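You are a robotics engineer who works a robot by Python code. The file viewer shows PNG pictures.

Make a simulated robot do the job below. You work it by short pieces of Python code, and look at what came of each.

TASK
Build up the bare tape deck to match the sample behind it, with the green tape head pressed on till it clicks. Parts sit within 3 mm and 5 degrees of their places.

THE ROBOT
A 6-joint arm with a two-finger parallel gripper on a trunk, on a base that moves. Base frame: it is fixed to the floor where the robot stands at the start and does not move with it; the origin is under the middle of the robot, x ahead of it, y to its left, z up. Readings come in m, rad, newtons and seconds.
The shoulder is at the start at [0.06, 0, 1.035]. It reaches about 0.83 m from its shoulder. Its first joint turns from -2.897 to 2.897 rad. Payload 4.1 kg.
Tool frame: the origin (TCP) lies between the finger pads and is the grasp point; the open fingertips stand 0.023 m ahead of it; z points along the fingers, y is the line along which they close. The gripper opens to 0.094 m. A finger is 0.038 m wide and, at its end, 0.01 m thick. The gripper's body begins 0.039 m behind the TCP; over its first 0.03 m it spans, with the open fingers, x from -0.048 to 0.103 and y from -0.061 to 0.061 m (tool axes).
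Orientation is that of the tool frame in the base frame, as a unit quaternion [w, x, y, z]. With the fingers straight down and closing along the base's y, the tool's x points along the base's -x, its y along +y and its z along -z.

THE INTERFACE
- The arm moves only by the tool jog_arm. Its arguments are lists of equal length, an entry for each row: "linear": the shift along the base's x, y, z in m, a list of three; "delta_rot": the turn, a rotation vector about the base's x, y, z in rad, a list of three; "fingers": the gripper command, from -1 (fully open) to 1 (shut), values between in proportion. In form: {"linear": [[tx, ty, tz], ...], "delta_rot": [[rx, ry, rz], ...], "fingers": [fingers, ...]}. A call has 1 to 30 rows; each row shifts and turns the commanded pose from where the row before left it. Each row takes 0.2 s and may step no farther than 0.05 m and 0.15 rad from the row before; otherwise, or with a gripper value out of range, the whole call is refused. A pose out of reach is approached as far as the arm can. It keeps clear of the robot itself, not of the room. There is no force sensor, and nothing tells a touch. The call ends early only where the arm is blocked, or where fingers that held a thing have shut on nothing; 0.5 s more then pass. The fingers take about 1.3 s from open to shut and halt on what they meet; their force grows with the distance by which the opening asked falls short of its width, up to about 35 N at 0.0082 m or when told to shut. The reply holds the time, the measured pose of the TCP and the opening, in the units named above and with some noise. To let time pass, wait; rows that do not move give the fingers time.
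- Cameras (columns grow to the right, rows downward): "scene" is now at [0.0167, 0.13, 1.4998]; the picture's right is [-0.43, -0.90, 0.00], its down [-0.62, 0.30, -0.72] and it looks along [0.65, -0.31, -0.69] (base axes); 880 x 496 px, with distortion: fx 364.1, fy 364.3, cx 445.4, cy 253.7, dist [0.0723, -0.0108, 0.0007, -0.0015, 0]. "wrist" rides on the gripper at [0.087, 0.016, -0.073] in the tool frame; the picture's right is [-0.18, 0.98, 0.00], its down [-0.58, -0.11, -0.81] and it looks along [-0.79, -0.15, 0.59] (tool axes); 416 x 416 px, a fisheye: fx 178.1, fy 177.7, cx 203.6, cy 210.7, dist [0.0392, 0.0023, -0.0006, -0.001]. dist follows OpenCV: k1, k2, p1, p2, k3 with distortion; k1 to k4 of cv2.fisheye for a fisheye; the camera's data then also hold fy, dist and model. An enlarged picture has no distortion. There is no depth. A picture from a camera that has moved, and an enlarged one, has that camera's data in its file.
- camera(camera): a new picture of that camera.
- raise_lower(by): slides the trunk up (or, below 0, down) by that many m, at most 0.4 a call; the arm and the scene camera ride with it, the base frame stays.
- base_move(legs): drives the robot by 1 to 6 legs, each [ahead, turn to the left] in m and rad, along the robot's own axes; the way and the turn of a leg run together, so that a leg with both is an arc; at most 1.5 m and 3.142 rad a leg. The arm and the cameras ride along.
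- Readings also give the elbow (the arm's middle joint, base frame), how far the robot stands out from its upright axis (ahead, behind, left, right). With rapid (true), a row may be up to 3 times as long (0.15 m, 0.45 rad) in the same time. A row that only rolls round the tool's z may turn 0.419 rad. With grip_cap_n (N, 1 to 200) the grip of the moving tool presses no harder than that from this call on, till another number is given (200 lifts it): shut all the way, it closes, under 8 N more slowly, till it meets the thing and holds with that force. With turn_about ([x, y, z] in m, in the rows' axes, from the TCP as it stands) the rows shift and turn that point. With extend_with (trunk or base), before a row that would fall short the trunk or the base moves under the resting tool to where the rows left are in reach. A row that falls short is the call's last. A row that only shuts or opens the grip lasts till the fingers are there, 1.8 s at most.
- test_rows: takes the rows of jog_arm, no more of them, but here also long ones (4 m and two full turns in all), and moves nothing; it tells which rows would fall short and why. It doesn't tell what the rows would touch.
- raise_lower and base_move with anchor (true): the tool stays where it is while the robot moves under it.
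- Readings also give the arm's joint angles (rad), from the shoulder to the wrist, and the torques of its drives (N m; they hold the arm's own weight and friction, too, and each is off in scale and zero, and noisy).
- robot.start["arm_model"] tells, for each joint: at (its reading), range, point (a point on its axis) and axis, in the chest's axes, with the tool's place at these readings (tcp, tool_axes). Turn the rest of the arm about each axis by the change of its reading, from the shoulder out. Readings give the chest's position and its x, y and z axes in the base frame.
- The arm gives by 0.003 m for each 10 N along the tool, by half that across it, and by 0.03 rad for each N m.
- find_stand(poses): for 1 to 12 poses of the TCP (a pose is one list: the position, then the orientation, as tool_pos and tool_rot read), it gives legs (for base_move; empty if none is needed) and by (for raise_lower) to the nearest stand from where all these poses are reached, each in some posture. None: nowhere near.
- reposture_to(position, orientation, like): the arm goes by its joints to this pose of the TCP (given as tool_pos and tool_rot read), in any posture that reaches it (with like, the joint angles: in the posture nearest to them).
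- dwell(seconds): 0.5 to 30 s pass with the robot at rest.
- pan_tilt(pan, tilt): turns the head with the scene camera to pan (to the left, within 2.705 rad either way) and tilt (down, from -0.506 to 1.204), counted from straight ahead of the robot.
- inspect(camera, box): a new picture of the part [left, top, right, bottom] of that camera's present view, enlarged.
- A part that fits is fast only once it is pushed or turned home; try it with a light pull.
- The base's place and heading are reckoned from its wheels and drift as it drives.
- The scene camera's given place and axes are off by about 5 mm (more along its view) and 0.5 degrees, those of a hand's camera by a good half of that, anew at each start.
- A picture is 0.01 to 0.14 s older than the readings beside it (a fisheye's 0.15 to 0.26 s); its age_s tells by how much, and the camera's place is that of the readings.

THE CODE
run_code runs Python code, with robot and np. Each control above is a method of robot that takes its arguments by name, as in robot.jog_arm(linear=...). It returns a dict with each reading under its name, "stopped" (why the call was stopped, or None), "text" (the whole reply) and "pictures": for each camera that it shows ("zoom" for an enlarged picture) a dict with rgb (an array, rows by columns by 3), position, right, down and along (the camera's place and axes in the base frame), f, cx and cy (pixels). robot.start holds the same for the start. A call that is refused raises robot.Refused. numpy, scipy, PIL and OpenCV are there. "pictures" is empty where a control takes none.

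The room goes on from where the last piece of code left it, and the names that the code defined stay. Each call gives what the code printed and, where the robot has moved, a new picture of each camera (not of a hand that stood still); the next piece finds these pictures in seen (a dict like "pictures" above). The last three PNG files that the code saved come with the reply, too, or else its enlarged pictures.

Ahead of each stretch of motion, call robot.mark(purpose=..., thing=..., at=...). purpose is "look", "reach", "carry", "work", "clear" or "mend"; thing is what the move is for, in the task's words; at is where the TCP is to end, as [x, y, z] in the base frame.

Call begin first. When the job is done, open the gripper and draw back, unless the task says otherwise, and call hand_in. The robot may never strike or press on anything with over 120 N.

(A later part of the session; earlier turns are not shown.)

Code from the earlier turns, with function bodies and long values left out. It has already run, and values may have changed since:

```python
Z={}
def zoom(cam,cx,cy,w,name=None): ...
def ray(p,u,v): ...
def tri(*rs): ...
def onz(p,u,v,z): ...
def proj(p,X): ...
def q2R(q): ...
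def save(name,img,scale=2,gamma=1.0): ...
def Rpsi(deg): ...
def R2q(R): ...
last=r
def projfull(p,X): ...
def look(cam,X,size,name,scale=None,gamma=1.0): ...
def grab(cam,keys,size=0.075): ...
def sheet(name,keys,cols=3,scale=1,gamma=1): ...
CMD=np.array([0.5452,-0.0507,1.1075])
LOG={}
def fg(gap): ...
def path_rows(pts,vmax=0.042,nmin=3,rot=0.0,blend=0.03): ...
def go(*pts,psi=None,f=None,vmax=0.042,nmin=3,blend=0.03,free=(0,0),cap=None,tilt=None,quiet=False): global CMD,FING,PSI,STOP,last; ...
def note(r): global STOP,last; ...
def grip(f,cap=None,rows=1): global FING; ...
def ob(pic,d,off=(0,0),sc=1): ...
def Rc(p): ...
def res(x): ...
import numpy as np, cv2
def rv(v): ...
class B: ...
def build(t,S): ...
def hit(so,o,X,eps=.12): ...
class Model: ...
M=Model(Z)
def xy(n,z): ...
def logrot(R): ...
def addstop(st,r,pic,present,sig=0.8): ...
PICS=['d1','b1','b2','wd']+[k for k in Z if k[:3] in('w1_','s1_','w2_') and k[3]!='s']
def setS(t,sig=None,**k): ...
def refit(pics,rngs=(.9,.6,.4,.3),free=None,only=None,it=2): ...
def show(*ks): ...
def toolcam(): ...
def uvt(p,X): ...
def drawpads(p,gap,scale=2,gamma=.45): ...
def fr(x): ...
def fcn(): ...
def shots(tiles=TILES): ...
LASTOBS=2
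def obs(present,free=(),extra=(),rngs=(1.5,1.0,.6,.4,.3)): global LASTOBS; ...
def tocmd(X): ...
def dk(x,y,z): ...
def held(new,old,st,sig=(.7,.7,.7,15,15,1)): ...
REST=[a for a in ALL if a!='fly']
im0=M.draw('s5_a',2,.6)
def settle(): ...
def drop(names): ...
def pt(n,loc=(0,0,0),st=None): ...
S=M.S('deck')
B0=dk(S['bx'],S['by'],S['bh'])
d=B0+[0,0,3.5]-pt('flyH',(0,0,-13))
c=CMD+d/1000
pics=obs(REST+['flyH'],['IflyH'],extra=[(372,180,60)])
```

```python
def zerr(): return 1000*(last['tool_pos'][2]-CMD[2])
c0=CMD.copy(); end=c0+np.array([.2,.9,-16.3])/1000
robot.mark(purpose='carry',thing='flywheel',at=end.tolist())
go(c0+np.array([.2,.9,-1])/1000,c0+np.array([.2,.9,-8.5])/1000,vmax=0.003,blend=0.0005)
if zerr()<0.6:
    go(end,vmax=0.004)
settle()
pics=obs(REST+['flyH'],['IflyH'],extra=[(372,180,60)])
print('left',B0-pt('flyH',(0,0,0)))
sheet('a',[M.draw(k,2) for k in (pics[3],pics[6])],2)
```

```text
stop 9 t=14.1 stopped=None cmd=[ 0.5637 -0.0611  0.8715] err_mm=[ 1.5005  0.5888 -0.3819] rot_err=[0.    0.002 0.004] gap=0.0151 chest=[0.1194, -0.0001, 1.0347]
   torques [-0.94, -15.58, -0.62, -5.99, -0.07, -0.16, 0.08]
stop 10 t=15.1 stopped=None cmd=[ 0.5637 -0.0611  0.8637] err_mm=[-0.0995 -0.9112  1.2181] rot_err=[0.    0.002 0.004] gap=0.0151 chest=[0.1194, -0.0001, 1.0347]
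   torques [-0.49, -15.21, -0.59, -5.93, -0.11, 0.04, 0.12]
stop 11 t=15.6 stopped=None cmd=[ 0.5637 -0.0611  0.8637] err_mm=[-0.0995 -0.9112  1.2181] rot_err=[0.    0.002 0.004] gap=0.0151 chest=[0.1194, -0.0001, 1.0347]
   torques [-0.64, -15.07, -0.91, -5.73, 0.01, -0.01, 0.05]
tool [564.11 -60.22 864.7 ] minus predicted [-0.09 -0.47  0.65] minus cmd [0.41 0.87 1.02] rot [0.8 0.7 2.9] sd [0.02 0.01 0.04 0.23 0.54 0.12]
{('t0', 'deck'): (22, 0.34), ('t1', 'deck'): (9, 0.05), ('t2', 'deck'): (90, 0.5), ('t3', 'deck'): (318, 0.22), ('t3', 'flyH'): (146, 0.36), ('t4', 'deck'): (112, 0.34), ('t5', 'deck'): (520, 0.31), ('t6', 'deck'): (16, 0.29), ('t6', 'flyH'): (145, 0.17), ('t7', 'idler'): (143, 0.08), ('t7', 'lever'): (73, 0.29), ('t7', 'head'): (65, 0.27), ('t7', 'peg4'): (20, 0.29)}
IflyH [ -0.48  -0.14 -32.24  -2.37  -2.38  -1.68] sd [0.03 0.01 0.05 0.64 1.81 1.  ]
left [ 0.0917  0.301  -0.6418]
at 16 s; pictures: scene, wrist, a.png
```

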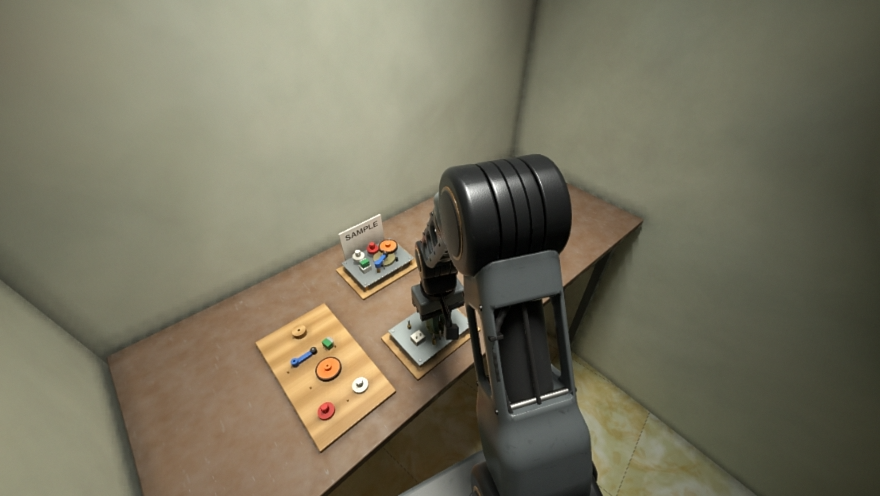

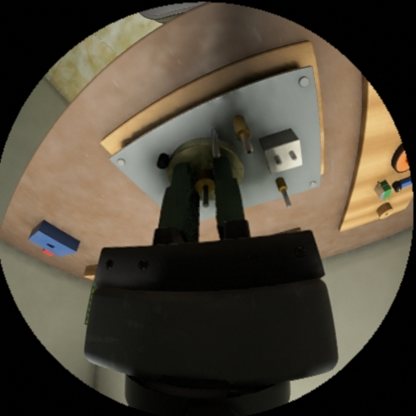

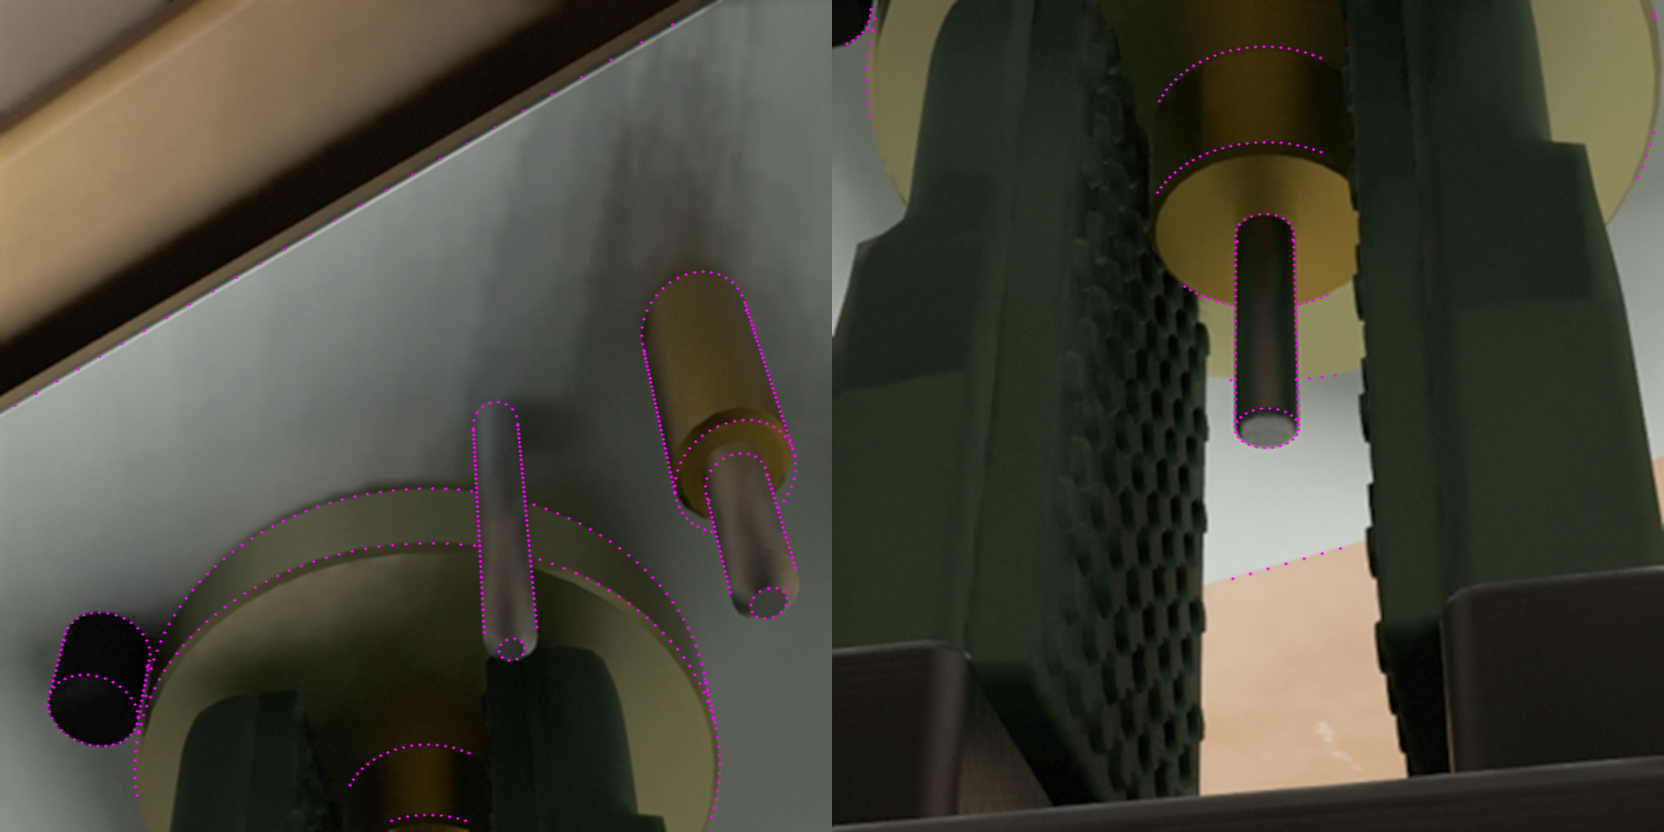

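```python
S=M.S('deck'); Rd,td=M.ipose('deck'); yd=np.degrees(M.P['Ideck'][5]/1000)
ts=td+Rd@[260,0,0]; print(ts, ts+Rd@[-47,68,1], tri(M.ray(Z['s1'],321,461),M.ray(Z['w1_sA'],329,58.3)))
pL=tri(M.ray(Z['s1_sA'],478,698-497),M.ray(Z['w1_sA'],192.8,228.8),M.ray(Z['w2_sB'],116,547-416)); print(pL)
ts=pL[0]-Rd@[S['Lx'],S['Ly'],S['Lh']]; print(ts,(ts-td)@Rd)
def sk(x,y,z): return ts+Rd@np.array([x,y,z])
M.add('Xdeck','deck',ts,yd,sig=(3,3,3,.3,.3,20))
v=(2,2,2,1,1,1)
M.add('Xfly','fly',sk(S['bx'],S['by'],1.1),sig=v); M.add('Xidler','idler',sk(S['Ox'],S['Oy'],11.5),sig=v); M.add('Xred','reel',sk(S['Rx'],S['Ry'],11.5),sig=v); M.add('Xwhite','reel',sk(S['Wx'],S['Wy'],11.5),sig=v)
M.add('Xlever','lever',sk(S['Lx'],S['Ly'],21),-47.3,sig=(2,2,2,1,1,50)); M.add('Xhead','head',sk(S['Hx']+6,S['Hy'],15),yd,sig=(2,2,2,1,1,50))
XS=['Xdeck','Xfly','Xidler','Xred','Xwhite','Xlever','Xhead']
for st in (0,1,2): M.present[st]+=XS
SP=['s1']+[a+b for a in ('s1_','w1_','w2_') for b in ('sA','sB','sC')]
refit(SP,(1.5,1,.6,.4,.3),['I'+x for x in XS])
def rel(n,d='deck',st=None):
    R,t=M.ipose(n,st or LASTOBS); Rd,td=M.ipose(d); Rl=Rd.T@R
    return ((t-td)@Rd).round(2),round(float(np.degrees(np.arctan2(Rl[1,0],Rl[0,0]))),2),(1000*Rl[:2,2]).round(1)
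for x in XS[1:]: print(x,*rel(x,'Xdeck'))
show('Sdeck','Shead','Slever')
sheet('a',[M.draw(k,2) for k in ('w1_sA','w2_sA','w1_sB','w2_sC')],2)
```

```text
[817.351   29.5341 831.3606] [753.0308  81.4565 832.3482] (array([751.3838,  49.2981, 833.1025]), [np.float64(25.42), np.float64(25.42)])
(array([775.9349,   8.4429, 866.0546]), [np.float64(145.84), np.float64(87.97), np.float64(93.89)])
[816.2827  -2.4924 830.5597] [249.9133 -30.4154  -0.8037]
Xfly [ -8.72 -14.09   0.86] -16.45 [1.  0.4]
Xidler [ 10.78 -41.32  11.69] -16.45 [-0.2 -0. ]
Xred [29.14 -5.31 11.76] -16.45 [-0.4  0.3]
Xwhite [29.28 36.99 11.71] -16.45 [-0.6  0.3]
Xlever [-35.5   21.83  20.5 ] -63.47 [0.8 0.9]
Xhead [-3.17 41.66 15.19] -0.26 [-0.2  1.2]
Sdeck {'sx': 46.88, 'sy': 67.58, 'sh': 1.16, 'sr': 3.34, 'px': 54.49, 'py': 75.32, 'bx': -8.63, 'by': -14.14, 'bh': 0.48, 'bi': 2.18, 'bo': 5.96, 'Wx': 29.35, 'Wy': 36.98, 'Wh': 28.41, 'Rx': 29.29, 'Ry': -5.37, 'Rh': 28.4, 'Ox': 10.79, 'Oy': -41.32, 'Oh': 30.37, 'Lx': -35.6, 'Ly': 21.9, 'Lh': 35.5, 'Lc': 21.97, 'ch': 11.42, 'cr': 3.96, 'pr': 2.01, 'tr': 1.07, 'Sx': -35.64, 'Sy': 5.28, 'Sh': 29.7, 'Sr': 1.8, 'St': 0.86, 'Mx': -32.64, 'My': -36.08, 'M0': 0.09, 'Mh': 9.62, 'Mr': 3.97, 'kx0': -17.41, 'kx1': 4.4, 'ky': 41.74, 'kw': 11.89, 'kh': 14.78, 'Hx': -9.59, 'Hy': 41.85, 'Hd': 5.0, 'Hh': 22.61, 'Hr': 1.78, 'Ht': 0.92}
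Shead {'d': 12.0, 'w': 9.85, 'h': 15.79, 'nx': -3.0, 'nr': 9.0}
Slever {'hh': 13.95, 'hr': 7.0, 'ho': 2.18, 'L': 40.21, 'r0': 0.47, 'rh': 11.72, 'rr': 6.48, 'ch': 12.86, 'cr': 1.96, 'aw': 4.28, 'a0': 2.04, 'ah': 9.21}
at 16 s; pictures: a.png
```

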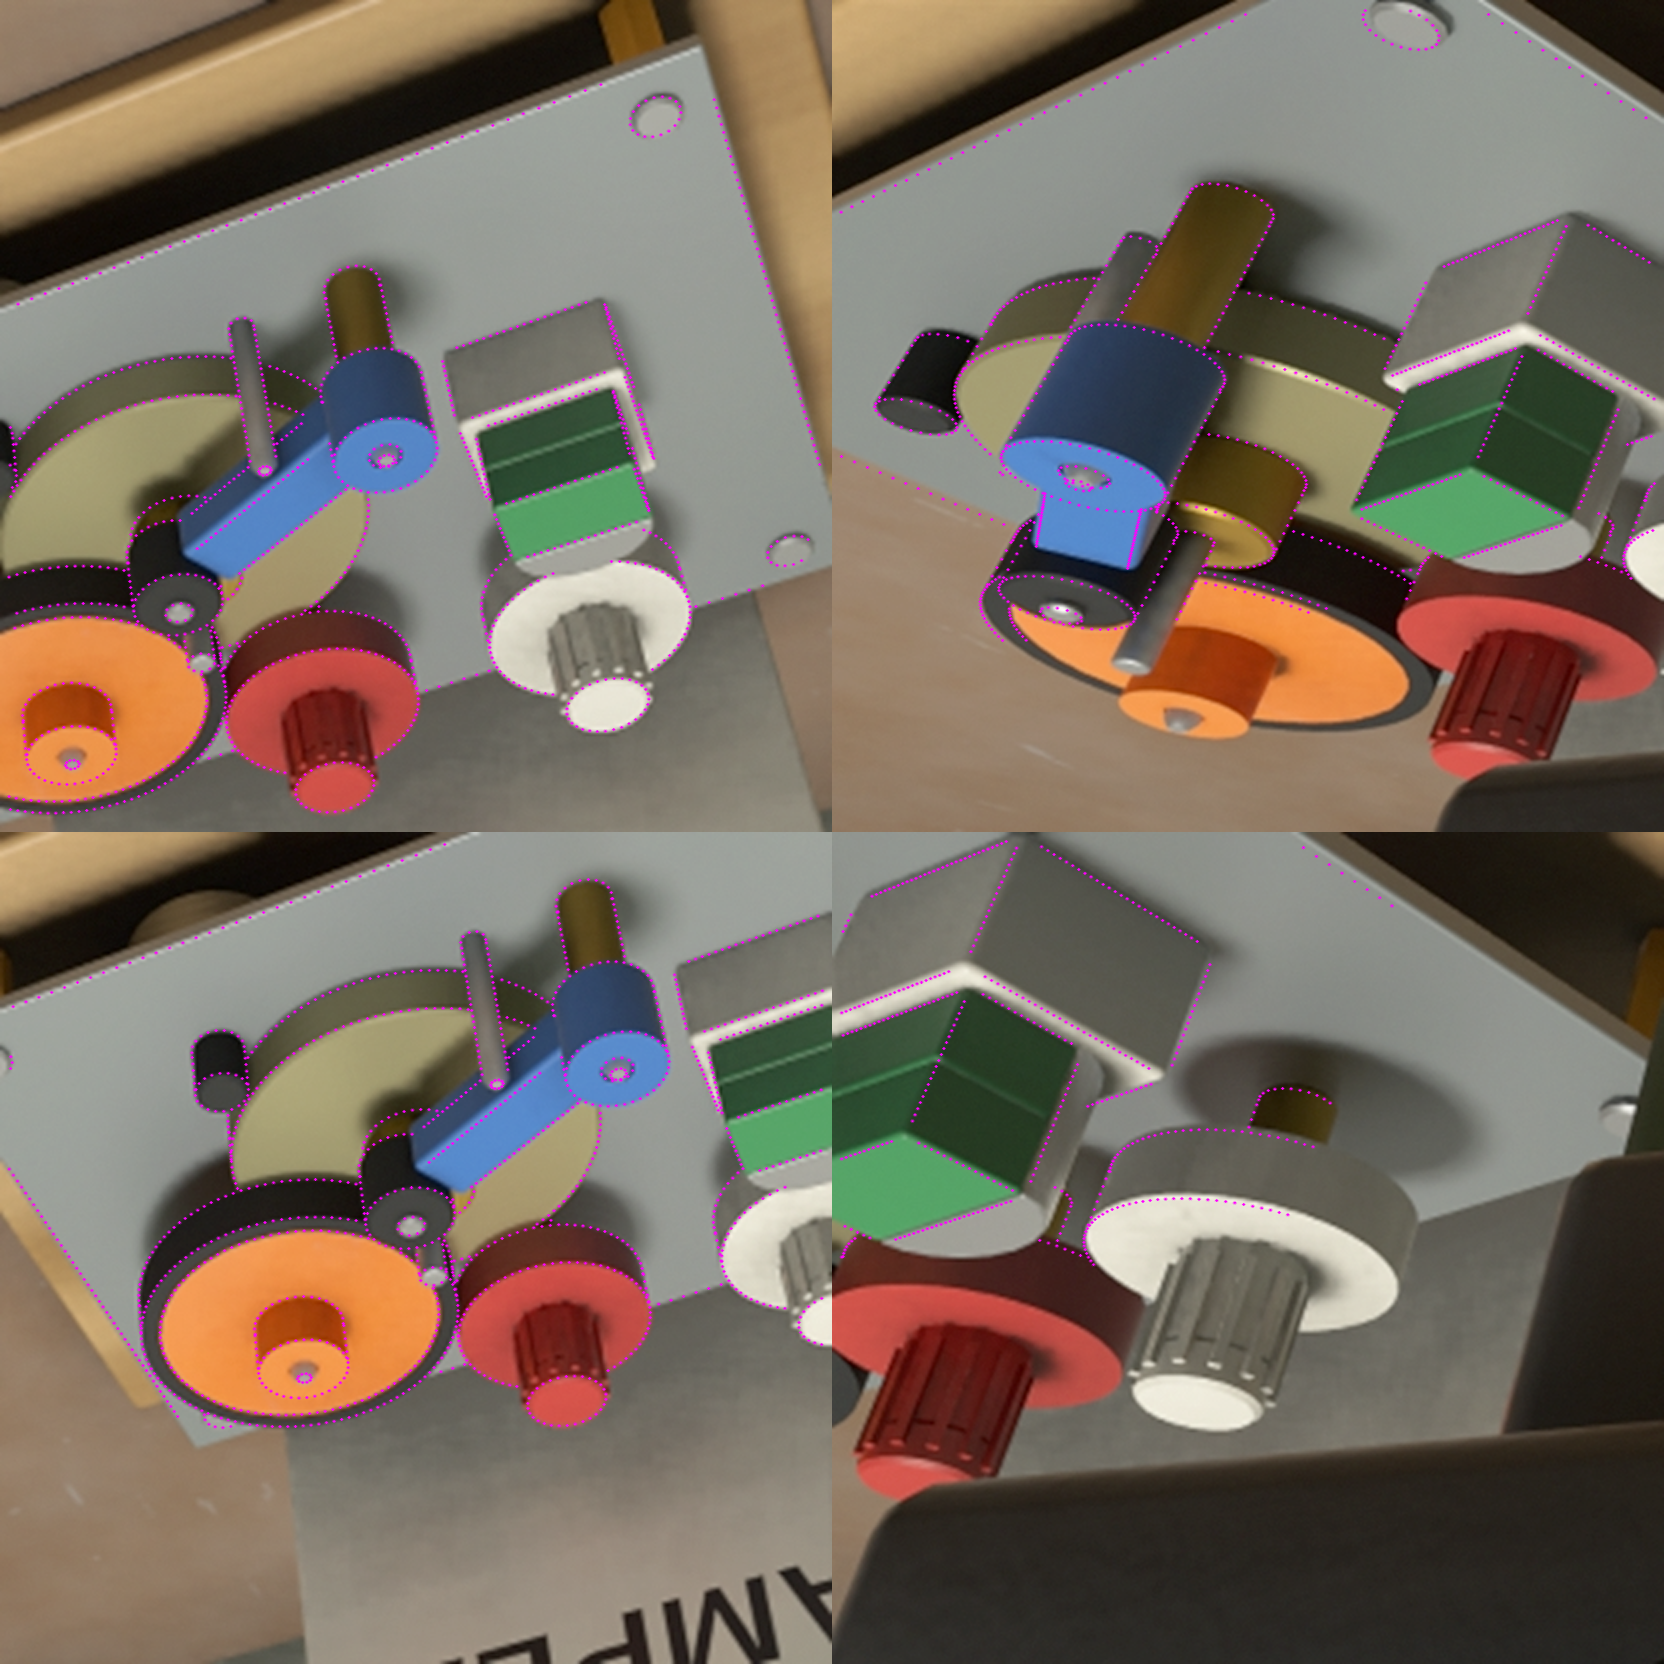

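```python
setS('deck',Lc=20.5)
def placed(new,old):
    R,t=M.ipose(old,LASTOBS); M.add(new,M.inst[old][0],t,np.degrees(np.arctan2(R[1,0],R[0,0])),sig=(.5,.5,.7,5,5,30 if M.inst[old][0] in('lever','head') else 1))
placed('flyP','flyH')
refit(PICS,(.4,.3))
for st in (4,6,8,11): print(st,(M.P['T%d'%st][:3]-1000*LOG[st]['cmd']).round(2))
show('Iidler')
tgt=pt('idler',(0,0,8+1.8+23)); c=(tgt-[1.1,1.0,0.2])/1000
robot.mark(purpose='clear',thing='flywheel',at=[CMD[0],CMD[1],CMD[2]])
grip(fg(0.025))
robot.mark(purpose='reach',thing='orange idler wheel',at=(tgt/1000).tolist())
go([CMD[0],CMD[1],0.925],[c[0],c[1],0.915],c,blend=0.03,vmax=0.035)
grip(1,cap=30)
DECK=['deck','flyP']; PEGS=['peg1','peg2','peg3','peg4']; BOARD=['red','white','lever','head']
M.add('idlerG','idler',M.P['Iidler'][:3],sig=(2,2,.1,2,2,1))
pics=obs(DECK+PEGS+BOARD+['idlerG'],['IidlerG'])
sheet('a',[M.draw(k,1) for k in pics],4)
```

```text
4 [ 1.49  0.85 -0.17]
6 [0.56 1.63 0.49]
8 [0.38 0.87 0.26]
11 [0.27 0.4  0.9 ]
Iidler [575.52 178.33 810.73   0.14   0.43  -0.  ] sd [0.45 0.38 0.45 0.44 0.44 1.  ]
stop 12 t=16.4 stopped=None cmd=[ 0.5637 -0.0611  0.8637] err_mm=[ 0.0005 -0.8112  1.2181] rot_err=[0.    0.002 0.004] gap=0.0248 chest=[0.1194, -0.0001, 1.0347]
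   torques [-0.74, -14.64, -0.73, -5.1, 0.05, 0.05, 0.11]
stop 13 t=19.8 stopped=None cmd=[0.5744 0.1773 0.8433] err_mm=[1.0673 0.0714 0.7657] rot_err=[0.    0.002 0.004] gap=0.0248 chest=[0.1194, -0.0001, 1.0347]
   torques [-1.27, -16.23, -0.57, -5.92, 0.04, -0.07, 0.14]
stop 14 t=20.8 stopped=None cmd=[0.5744 0.1773 0.8433] err_mm=[1.0673 0.5714 0.5657] rot_err=[0.    0.002 0.004] gap=0.0123 chest=[0.1194, -0.0001, 1.0347]
   torques [-0.83, -16.14, -0.72, -5.81, -0.09, 0.07, 0.15]
tool [574.57 178.68 843.02] minus predicted [-0.13  0.95 -1.21] minus cmd [ 0.14  1.35 -0.31] rot [-1.   1.   3.2] sd [0.02 0.03 0.03 0.69 0.53 0.26]
{('t0', 'peg3'): (26, 0.07), ('t0', 'red'): (203, 0.17), ('t1', 'peg3'): (26, 0.12), ('t1', 'red'): (27, 0.11), ('t1', 'white'): (143, 0.18), ('t2', 'red'): (78, 0.2), ('t3', 'idlerG'): (152, 0.39), ('t4', 'white'): (179, 0.13), ('t5', 'peg1'): (22, 0.06), ('t5', 'peg2'): (21, 0.29), ('t5', 'lever'): (65, 0.29), ('t6', 'head'): (29, 0.22), ('t6', 'idlerG'): (113, 0.18)}
IidlerG [575.55 178.56 810.82   0.75   0.16   0.  ] sd [0.06 0.03 0.06 1.7  1.71 1.  ]
at 21 s; pictures: scene, wrist, a.png
```

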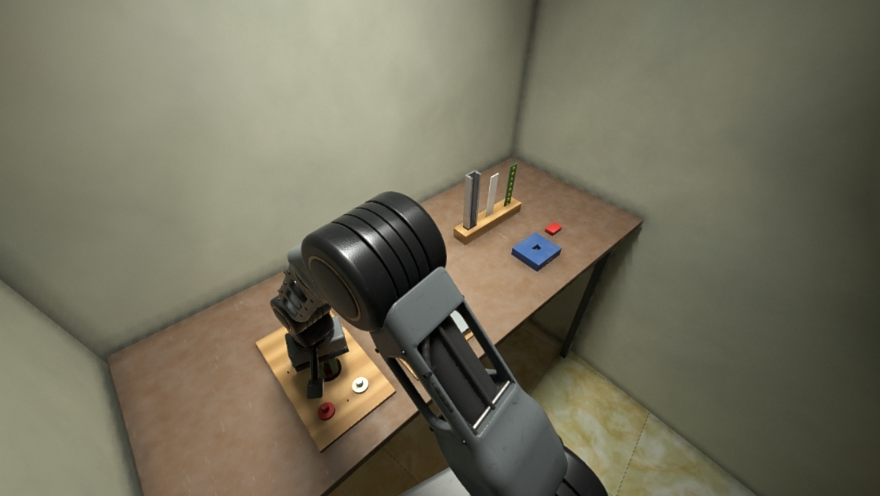

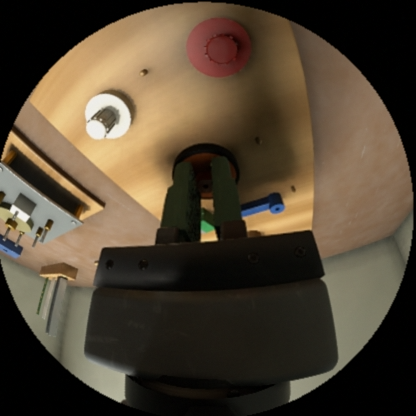

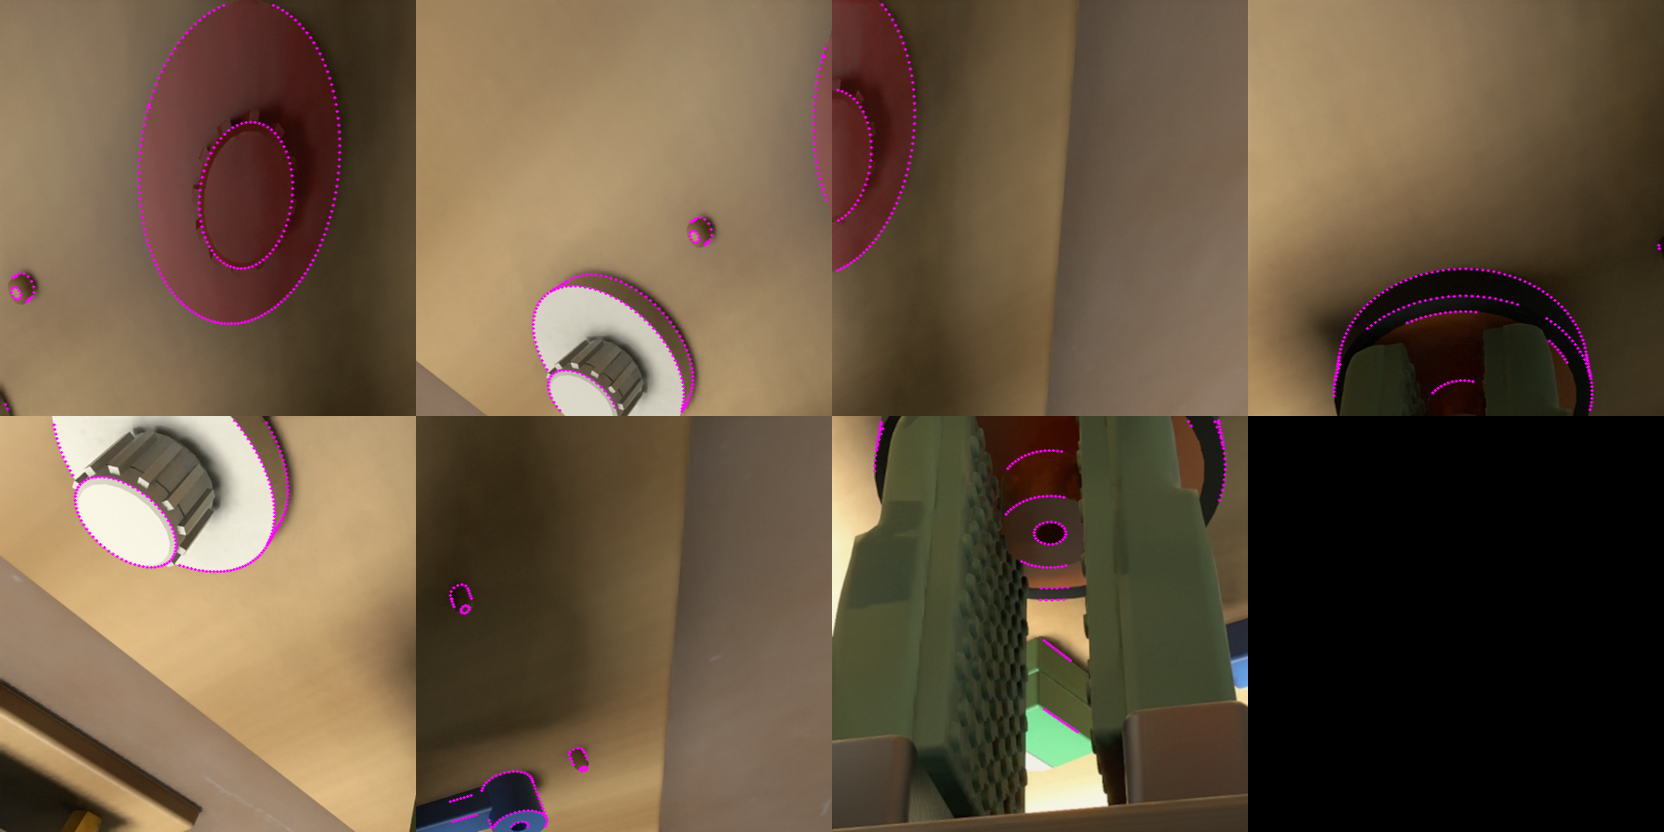

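```python
held('idlerH','idlerG',LASTOBS,sig=(.3,.3,.15,3,3,1))
def pin(k):
    S=M.S('deck'); return dk(S[k+'x'],S[k+'y'],S[k+'h'])
tgt=pin('O')+[0,0,4]-M.P['IidlerH'][:3]; c=(tgt-[.4,1.2,.3])/1000
robot.mark(purpose='carry',thing='orange idler wheel',at=(tgt/1000).tolist())
go([CMD[0],CMD[1],0.915],[c[0],c[1],0.935],c,blend=0.03,vmax=0.033); settle()
pics=obs(DECK+PEGS+BOARD+['idlerH'],['IidlerH','IflyP'],extra=[(365,130,70)])
print('left',pin('O')-pt('idlerH'),'fly',rel('flyP'))
sheet('a',[M.draw(k,1) for k in pics],4)
```

```text
idlerH [  1.02  -0.09 -32.2    1.7   -0.84  -3.24]
stop 15 t=24.3 stopped=None cmd=[ 0.5885 -0.0822  0.8975] err_mm=[ 0.773   0.3871 -0.4718] rot_err=[0.    0.002 0.004] gap=0.0123 chest=[0.1195, -0.0002, 1.0347]
   torques [-0.31, -15.59, -0.93, -6.61, 0.06, 0.0, 0.02]
stop 16 t=24.8 stopped=None cmd=[ 0.5885 -0.0822  0.8975] err_mm=[0.873  0.3871 0.0282] rot_err=[0.    0.002 0.004] gap=0.0123 chest=[0.1194, -0.0001, 1.0347]
   torques [-0.73, -15.77, -0.7, -5.95, 0.05, 0.08, 0.05]
tool [589.93 -81.46 897.46] minus predicted [ 1.27 -0.62  0.3 ] minus cmd [ 1.41  0.73 -0.01] rot [-0.3  0.8  3.2] sd [0.03 0.02 0.04 0.28 0.51 0.16]
{('t0', 'deck'): (303, 0.27), ('t0', 'flyP'): (48, 0.1), ('t1', 'deck'): (71, 0.45), ('t2', 'deck'): (473, 0.22), ('t2', 'flyP'): (54, 0.26), ('t3', 'deck'): (175, 0.17), ('t3', 'flyP'): (245, 0.48), ('t3', 'idlerH'): (140, 0.29), ('t4', 'deck'): (51, 0.48), ('t5', 'deck'): (349, 0.16), ('t5', 'flyP'): (48, 0.19), ('t6', 'idlerH'): (111, 0.13), ('t7', 'deck'): (363, 0.27), ('t7', 'flyP'): (16, 0.25), ('t7', 'peg4'): (20, 0.23), ('t7', 'lever'): (47, 0.3), ('t7', 'head'): (34, 0.21)}
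IidlerH [  1.02  -0.08 -32.19   2.14  -0.51  -3.24] sd [0.06 0.02 0.07 2.43 2.29 1.  ]
IflyP [564.98 -60.67 829.67  -0.38  -2.83   1.23] sd [0.06 0.04 0.16 1.96 3.17 1.  ]
left [-0.9867  0.461  -3.7033] fly (array([ -7.35, -14.75,  -1.42]), -16.37, array([-2.5,  1.4]))
at 25 s; pictures: scene, wrist, a.png
```

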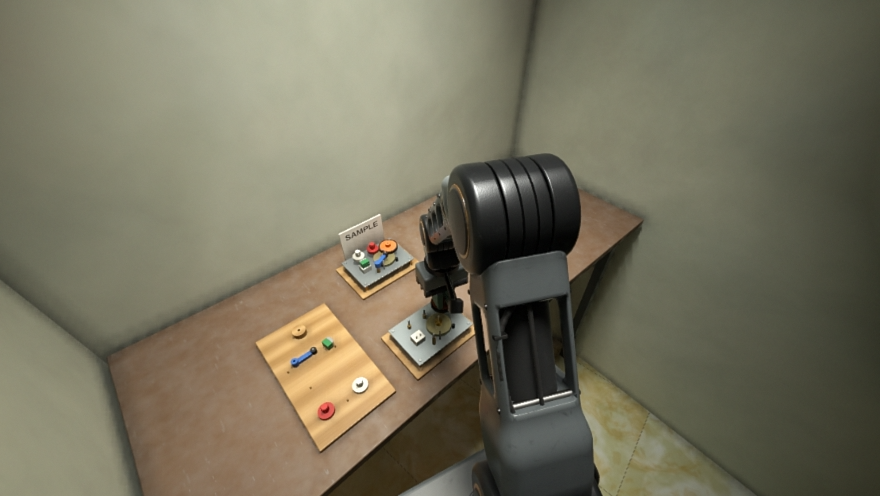

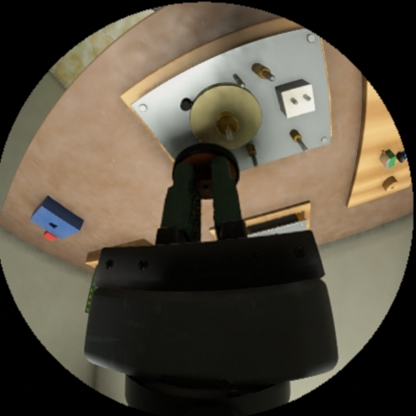

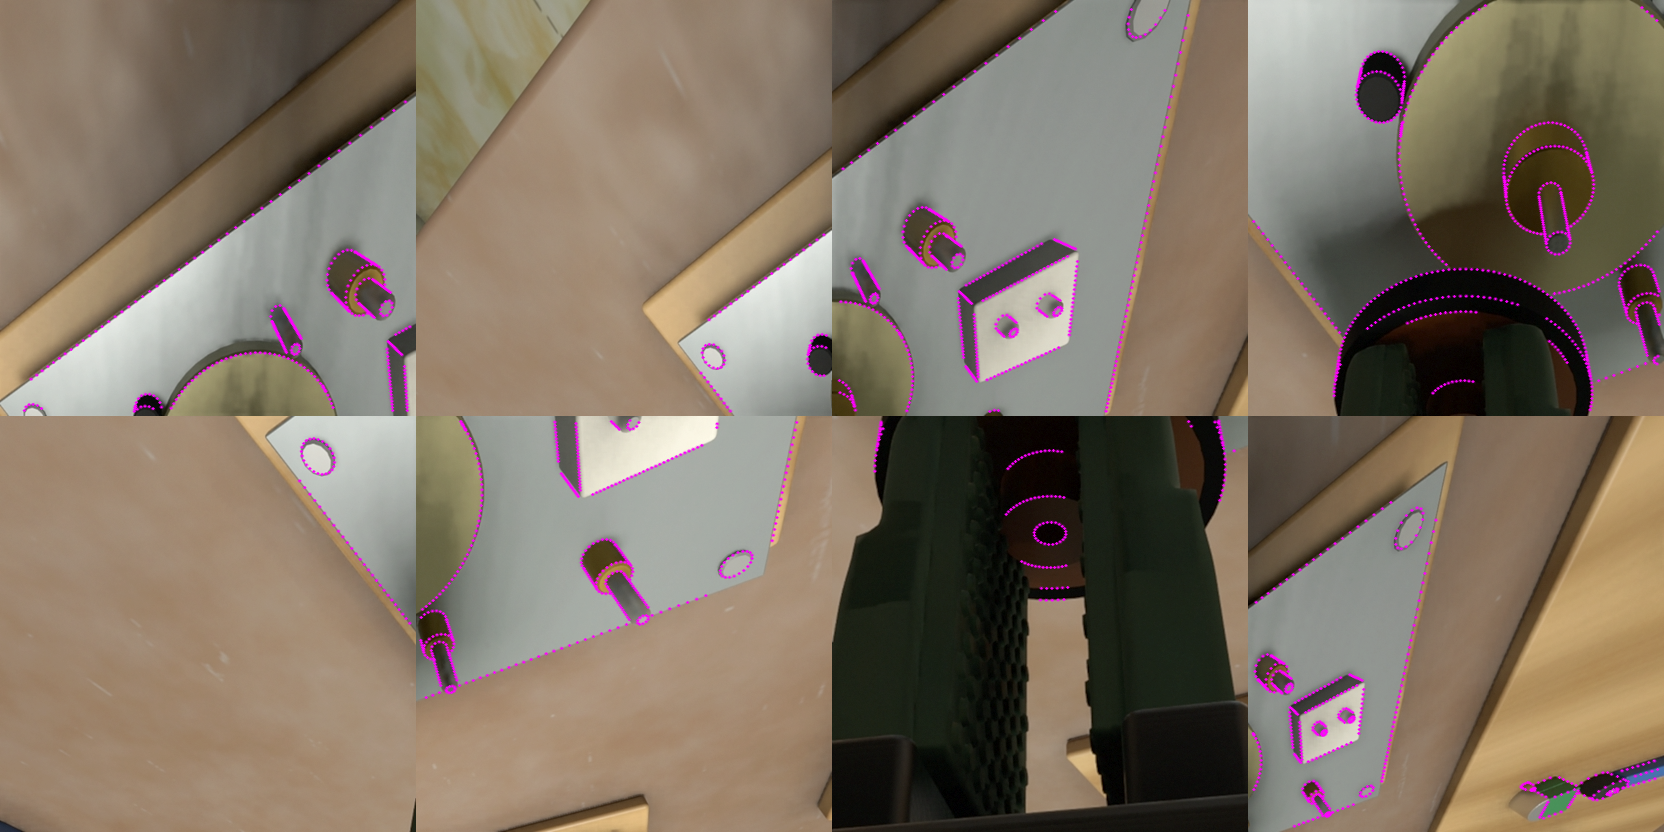

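```python
GHOST={'flyP'}
_meas=Model.measure
def meas2(s,pn,rng=.5,minpx=2.,only=None):
    s.Z[pn]['skip']=set(s.Z[pn].get('skip',()))|GHOST; _meas(s,pn,rng,minpx,only)
Model.measure=meas2
S=M.S('deck'); M.add('flyP','fly',dk(S['bx'],S['by'],.95),sig=(.1,.1,.1,1,1,1))
refit(pics,(.6,.4,.3),['T16','IidlerH']); refit(PICS,(.3,))
d=pin('O')-pt('idlerH'); print('left',d); show('IidlerH','T16')
assert np.hypot(*d[:2])<1.6
c0=CMD.copy(); S=M.S('deck'); dz=d[2]-(S['Oh']-11.7)
end=c0+np.array([d[0],d[1],dz-.3])/1000
robot.mark(purpose='carry',thing='orange idler wheel',at=end.tolist())
go(c0+np.array([d[0],d[1],-1])/1000,c0+np.array([d[0],d[1],d[2]-5])/1000,vmax=0.003,blend=0.0005)
if zerr()<1.8:
    go(end,vmax=0.005)
settle()
pics=obs(DECK+PEGS+BOARD+['idlerH'],[],extra=[(365,130,70)])
print('idler',rel('idlerH'),'sample',rel('Xidler','Xdeck'))
sheet('a',[M.draw(k,2,.6) for k in (pics[3],pics[6])],2)
```

```text
left [-0.9492  0.4605 -3.7204]
IidlerH [  0.99  -0.06 -32.24   2.08  -0.8   -3.24] sd [0.22 0.13 0.13 2.44 2.32 1.  ]
T16 [589.92 -81.43 897.42  -0.32  -1.1   -0.82] sd [0.28 0.28 0.18 0.67 0.78 0.63]
stop 17 t=26.0 stopped=None cmd=[ 0.5876 -0.0817  0.8888] err_mm=[ 1.9222  0.6265 -0.3514] rot_err=[0.    0.002 0.004] gap=0.0123 chest=[0.1194, -0.0001, 1.0347]
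   torques [-0.72, -14.96, -0.78, -5.72, 0.05, -0.01, 0.11]
stop 18 t=27.3 stopped=None cmd=[ 0.5876 -0.0817  0.8747] err_mm=[ 1.3222 -0.2735  1.4019] rot_err=[0.002 0.    0.004] gap=0.0123 chest=[0.1195, 0.0001, 1.0347]
   torques [0.7, -14.61, -0.78, -5.33, -0.25, 0.26, 0.07]
stop 19 t=27.8 stopped=None cmd=[ 0.5876 -0.0817  0.8747] err_mm=[ 1.3222 -0.2735  1.3019] rot_err=[0.002 0.    0.004] gap=0.0123 chest=[0.1195, 0.0001, 1.0347]
   torques [0.77, -14.76, -0.92, -5.22, -0.32, 0.28, 0.07]
tool [588.89 -81.31 875.19] minus predicted [-0.09 -0.34  0.55] minus cmd [1.31 0.42 0.49] rot [ 1.4 -0.6  3.3] sd [0.02 0.01 0.04 0.27 0.49 0.15]
{('t0', 'deck'): (227, 0.21), ('t1', 'deck'): (68, 0.43), ('t2', 'deck'): (488, 0.26), ('t3', 'deck'): (167, 0.22), ('t3', 'idlerH'): (102, 0.24), ('t4', 'deck'): (63, 0.61), ('t5', 'deck'): (478, 0.2), ('t6', 'deck'): (20, 0.38), ('t6', 'idlerH'): (102, 0.21), ('t7', 'deck'): (363, 0.31), ('t7', 'peg4'): (20, 0.21), ('t7', 'lever'): (29, 0.24), ('t7', 'head'): (28, 0.26)}
idler (array([ 10.69, -41.62,  11.95]), -16.38, array([-2.2, -2.7])) sample (array([ 10.82, -41.36,  11.55]), -16.38, array([ 0.4, -0.3]))
at 28 s; pictures: scene, wrist, a.png
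```

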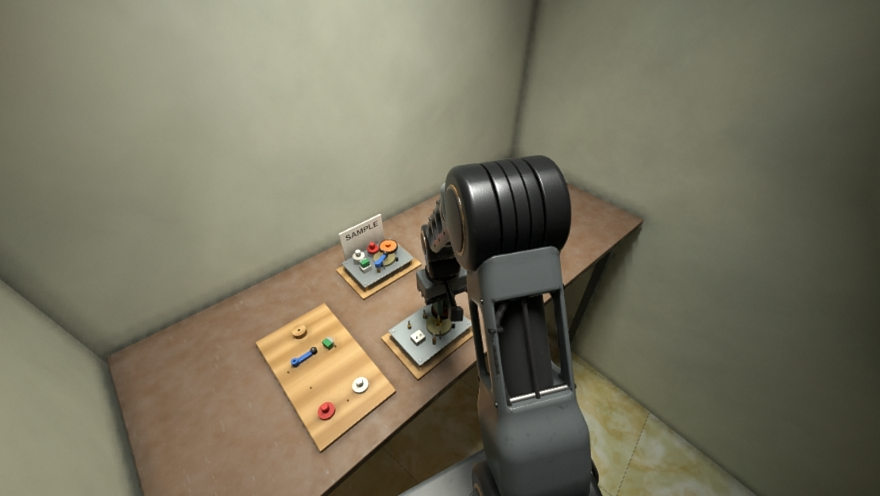

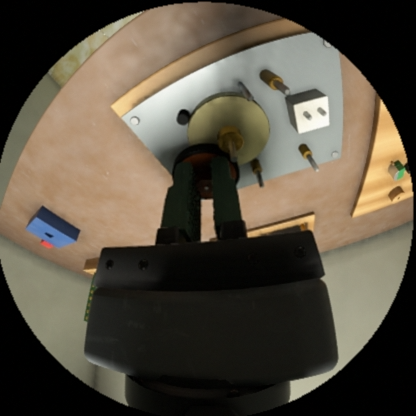

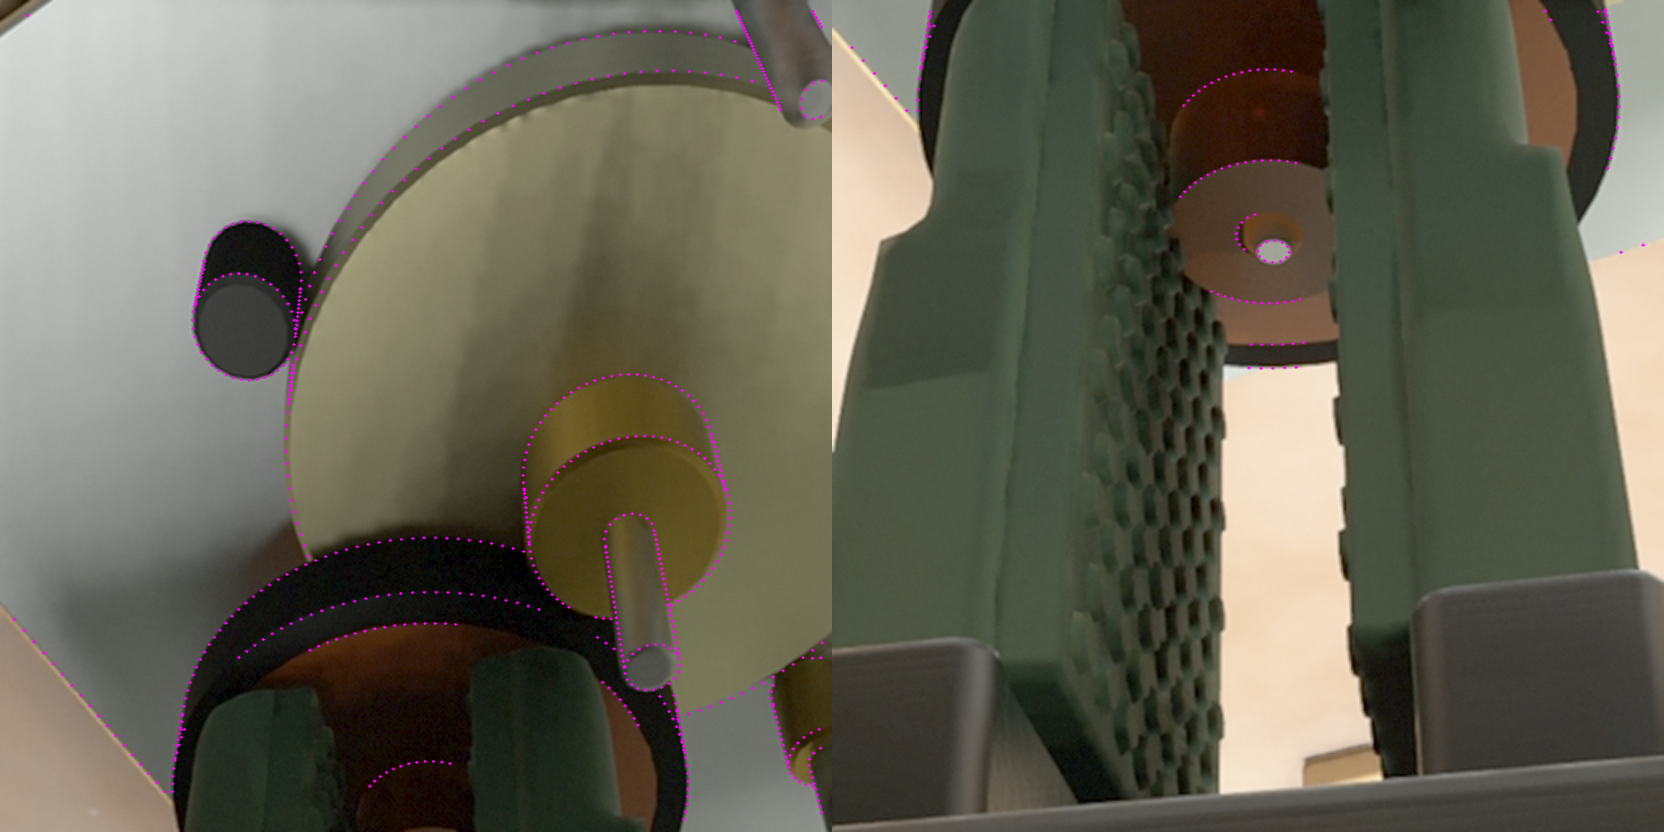

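```python
placed('idlerP','idlerH'); DECK.append('idlerP')
tgt=pt('red',(0,0,8+2.7+23)); c=(tgt-[.1,1.2,-.1])/1000
robot.mark(purpose='clear',thing='orange idler wheel',at=CMD.tolist())
grip(fg(0.024))
robot.mark(purpose='reach',thing='red reel',at=(tgt/1000).tolist())
go([CMD[0],CMD[1],0.928],[c[0],c[1],0.91],c,blend=0.03,vmax=0.035)
grip(1,cap=25)
BOARD.remove('red')
M.add('redG','reel',M.P['Ired'][:3],sig=(2,2,.1,2,2,1))
pics=obs(DECK+PEGS+BOARD+['redG'],['IredG'],extra=[(50,235,80),(290,215,70)])
sheet('a',[M.draw(k,1) for k in pics[3:]],3)
```

```text
stop 20 t=28.6 stopped=None cmd=[ 0.5876 -0.0817  0.8747] err_mm=[ 0.2222 -1.2735  0.3019] rot_err=[0.002 0.    0.004] gap=0.0243 chest=[0.1194, -0.0001, 1.0347]
   torques [-0.8, -15.94, -0.57, -5.87, -0.05, 0.07, 0.12]
stop 21 t=32.3 stopped=None cmd=[0.493  0.1981 0.8446] err_mm=[ 1.0722 -0.1162 -1.2053] rot_err=[0.002 0.002 0.004] gap=0.0243 chest=[0.1194, 0.0, 1.0347]
   torques [-0.18, -14.81, -0.46, -4.64, 0.05, -0.02, 0.02]
stop 22 t=33.3 stopped=None cmd=[0.493  0.1981 0.8446] err_mm=[ 1.0722 -0.0162 -1.3053] rot_err=[0.    0.002 0.004] gap=0.011 chest=[0.1194, -0.0001, 1.0347]
   torques [-0.8, -13.79, -0.78, -4.85, -0.03, 0.09, 0.13]
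tool [494.56 197.46 843.36] minus predicted [ 0.22 -1.07 -1.74] minus cmd [ 1.53 -0.66 -1.25] rot [-0.5  0.4  2.2] sd [0.15 0.09 0.17 0.6  0.97 0.46]
{('t3', 'peg3'): (4, 0.23), ('t3', 'redG'): (12, 0.17), ('t4', 'peg3'): (22, 0.16), ('t4', 'white'): (100, 0.16), ('t6', 'redG'): (12, 0.36), ('t7', 'deck'): (326, 0.45), ('t7', 'idlerP'): (145, 0.27)}
IredG [493.1  197.55 810.81   0.03   0.    -0.  ] sd [0.2 0.4 0.1 2.  2.  1. ]
at 33 s; pictures: scene, wrist, a.png
```

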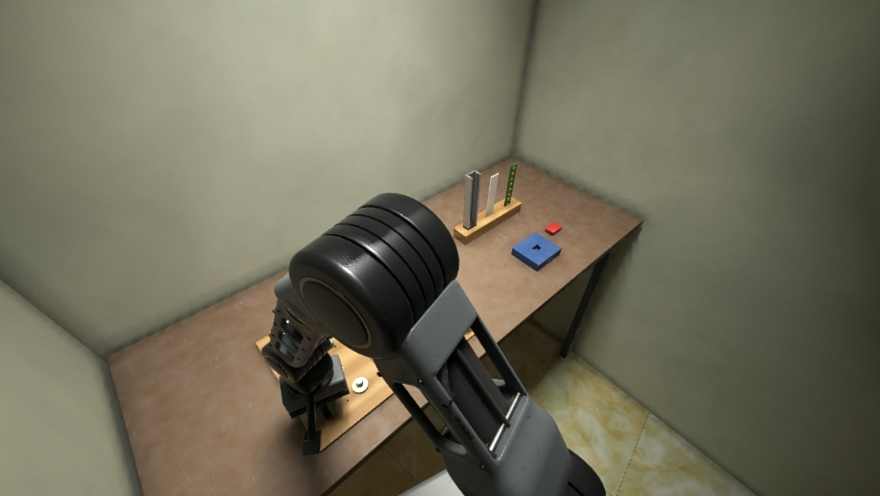

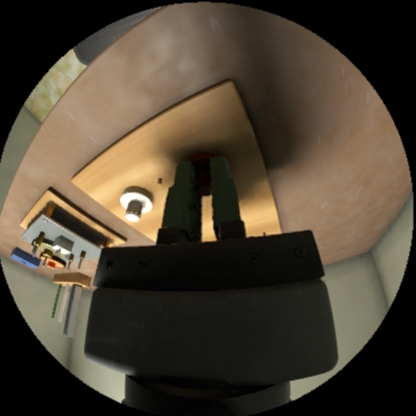

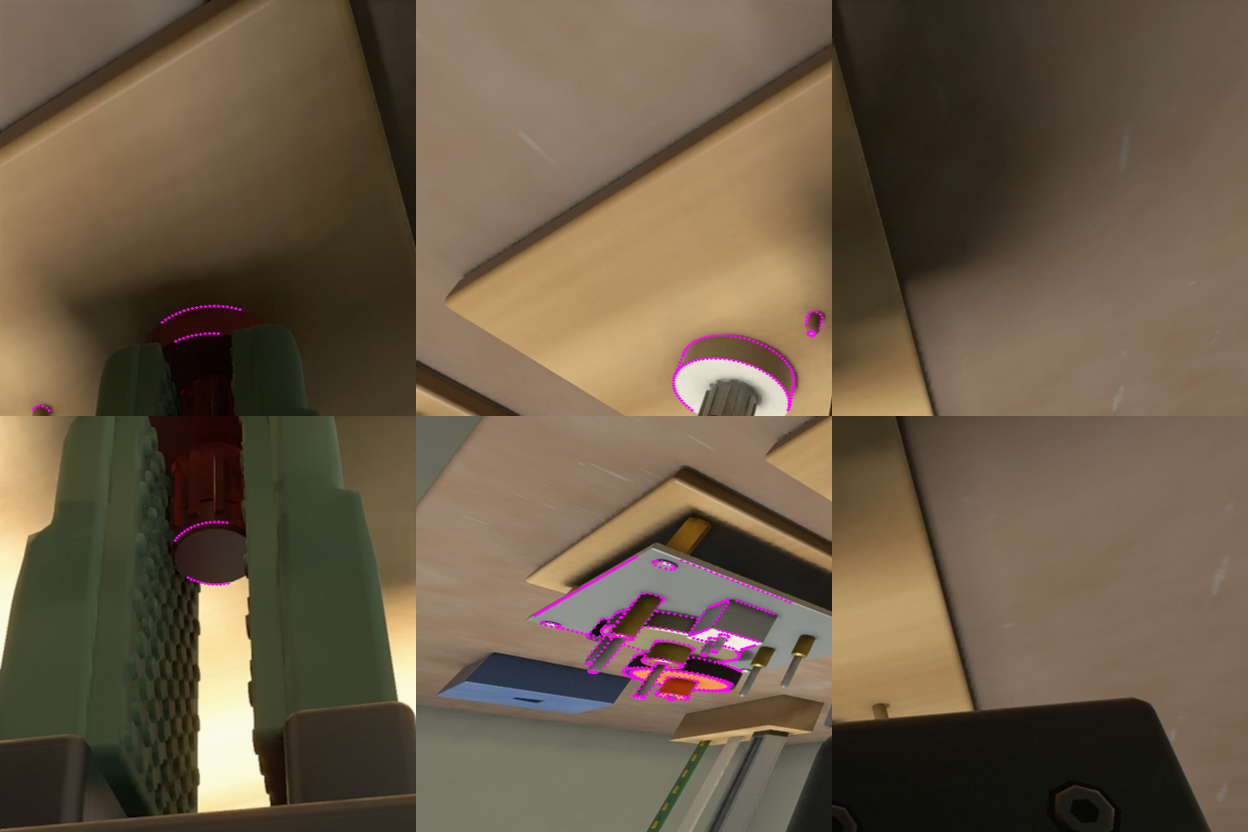

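```python
def img2(s,pn):
    p=s.Z[pn]
    if 'im' not in p: p['im']=cv2.GaussianBlur(p['rgb'].astype(np.float32)*(2.2 if pn[-2:] in('t3','t6') else 1),(0,0),.7)
    return p['im']
Model.img=img2
for k in pics: Z[k].pop('im',None)
refit(pics,(.6,.4,.3),['T%d'%LASTOBS,'IredG']); show('IredG','Ired')
held('redH','redG',LASTOBS,sig=(.4,.15,.2,3,3,1)); M.prior['IredH'][0][1]=-.1; M.P['IredH'][1]=-.1
tgt=pin('R')+[0,0,4]-M.P['IredH'][:3]; c=(tgt-[1.0,.7,0])/1000
robot.mark(purpose='carry',thing='red reel',at=(tgt/1000).tolist())
go([CMD[0],CMD[1],0.915],[c[0],c[1],0.933],c,blend=0.03,vmax=0.033); settle()
pics=obs(DECK+PEGS+BOARD+['redH'],['IredH','IidlerP'],extra=[(365,130,70)])
print('left',pin('R')-pt('redH'),'idler',rel('idlerP'))
sheet('a',[M.draw(k,1) for k in pics],4);sheet('b',[M.draw(k,2,.6) for k in (pics[3],pics[6])],2)
```

```text
IredG [493.11 197.42 810.8    0.03   0.01  -0.  ] sd [0.14 0.26 0.1  2.   1.99 1.  ]
Ired [493.13 199.32 810.81   0.02   0.06   0.03] sd 
redH [ -1.42  -0.03 -32.57   0.52  -0.4   -2.2 ]
stop 23 t=36.9 stopped=None cmd=[ 0.598  -0.0419  0.896 ] err_mm=[ 0.8277  1.5208 -1.1234] rot_err=[0.    0.002 0.004] gap=0.0109 chest=[0.1195, -0.0001, 1.0347]
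   torques [-0.3, -15.94, -0.67, -6.04, 0.04, 0.07, 0.06]
stop 24 t=37.4 stopped=None cmd=[ 0.598  -0.0419  0.896 ] err_mm=[ 0.7277  1.6208 -0.8234] rot_err=[0.    0.002 0.004] gap=0.0109 chest=[0.1194, -0.0001, 1.0347]
   torques [-0.37, -15.46, -0.89, -6.12, 0.04, 0.05, 0.04]
tool [598.65 -40.03 895.54] minus predicted [-0.85  2.54  0.75] minus cmd [ 0.68  1.89 -0.49] rot [0.5 1.5 2.8] sd [0.03 0.02 0.04 0.22 0.48 0.14]
{('t0', 'deck'): (413, 0.26), ('t1', 'deck'): (189, 0.27), ('t2', 'deck'): (216, 0.48), ('t3', 'deck'): (240, 0.29), ('t3', 'idlerP'): (151, 0.17), ('t3', 'redH'): (31, 0.1), ('t4', 'deck'): (131, 0.22), ('t4', 'idlerP'): (293, 0.13), ('t5', 'deck'): (160, 0.22), ('t6', 'idlerP'): (5, 0.11), ('t6', 'redH'): (21, 0.2), ('t7', 'deck'): (101, 0.58), ('t7', 'peg4'): (20, 0.29), ('t7', 'white'): (61, 0.1), ('t7', 'lever'): (85, 0.32), ('t7', 'head'): (34, 0.16)}
IredH [ -1.36  -0.08 -32.6    0.42  -0.39  -2.2 ] sd [0.15 0.13 0.16 2.95 2.87 1.  ]
IidlerP [589.71 -81.18 842.86   0.79   0.95   0.05] sd [0.05 0.05 0.05 1.95 1.81 1.  ]
left [ 0.3074 -1.221  -3.4859] idler (array([ 10.55, -41.43,  11.86]), -16.38, array([ 0.8, -0.7]))
at 37 s; pictures: scene, wrist, a.png, b.png
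```

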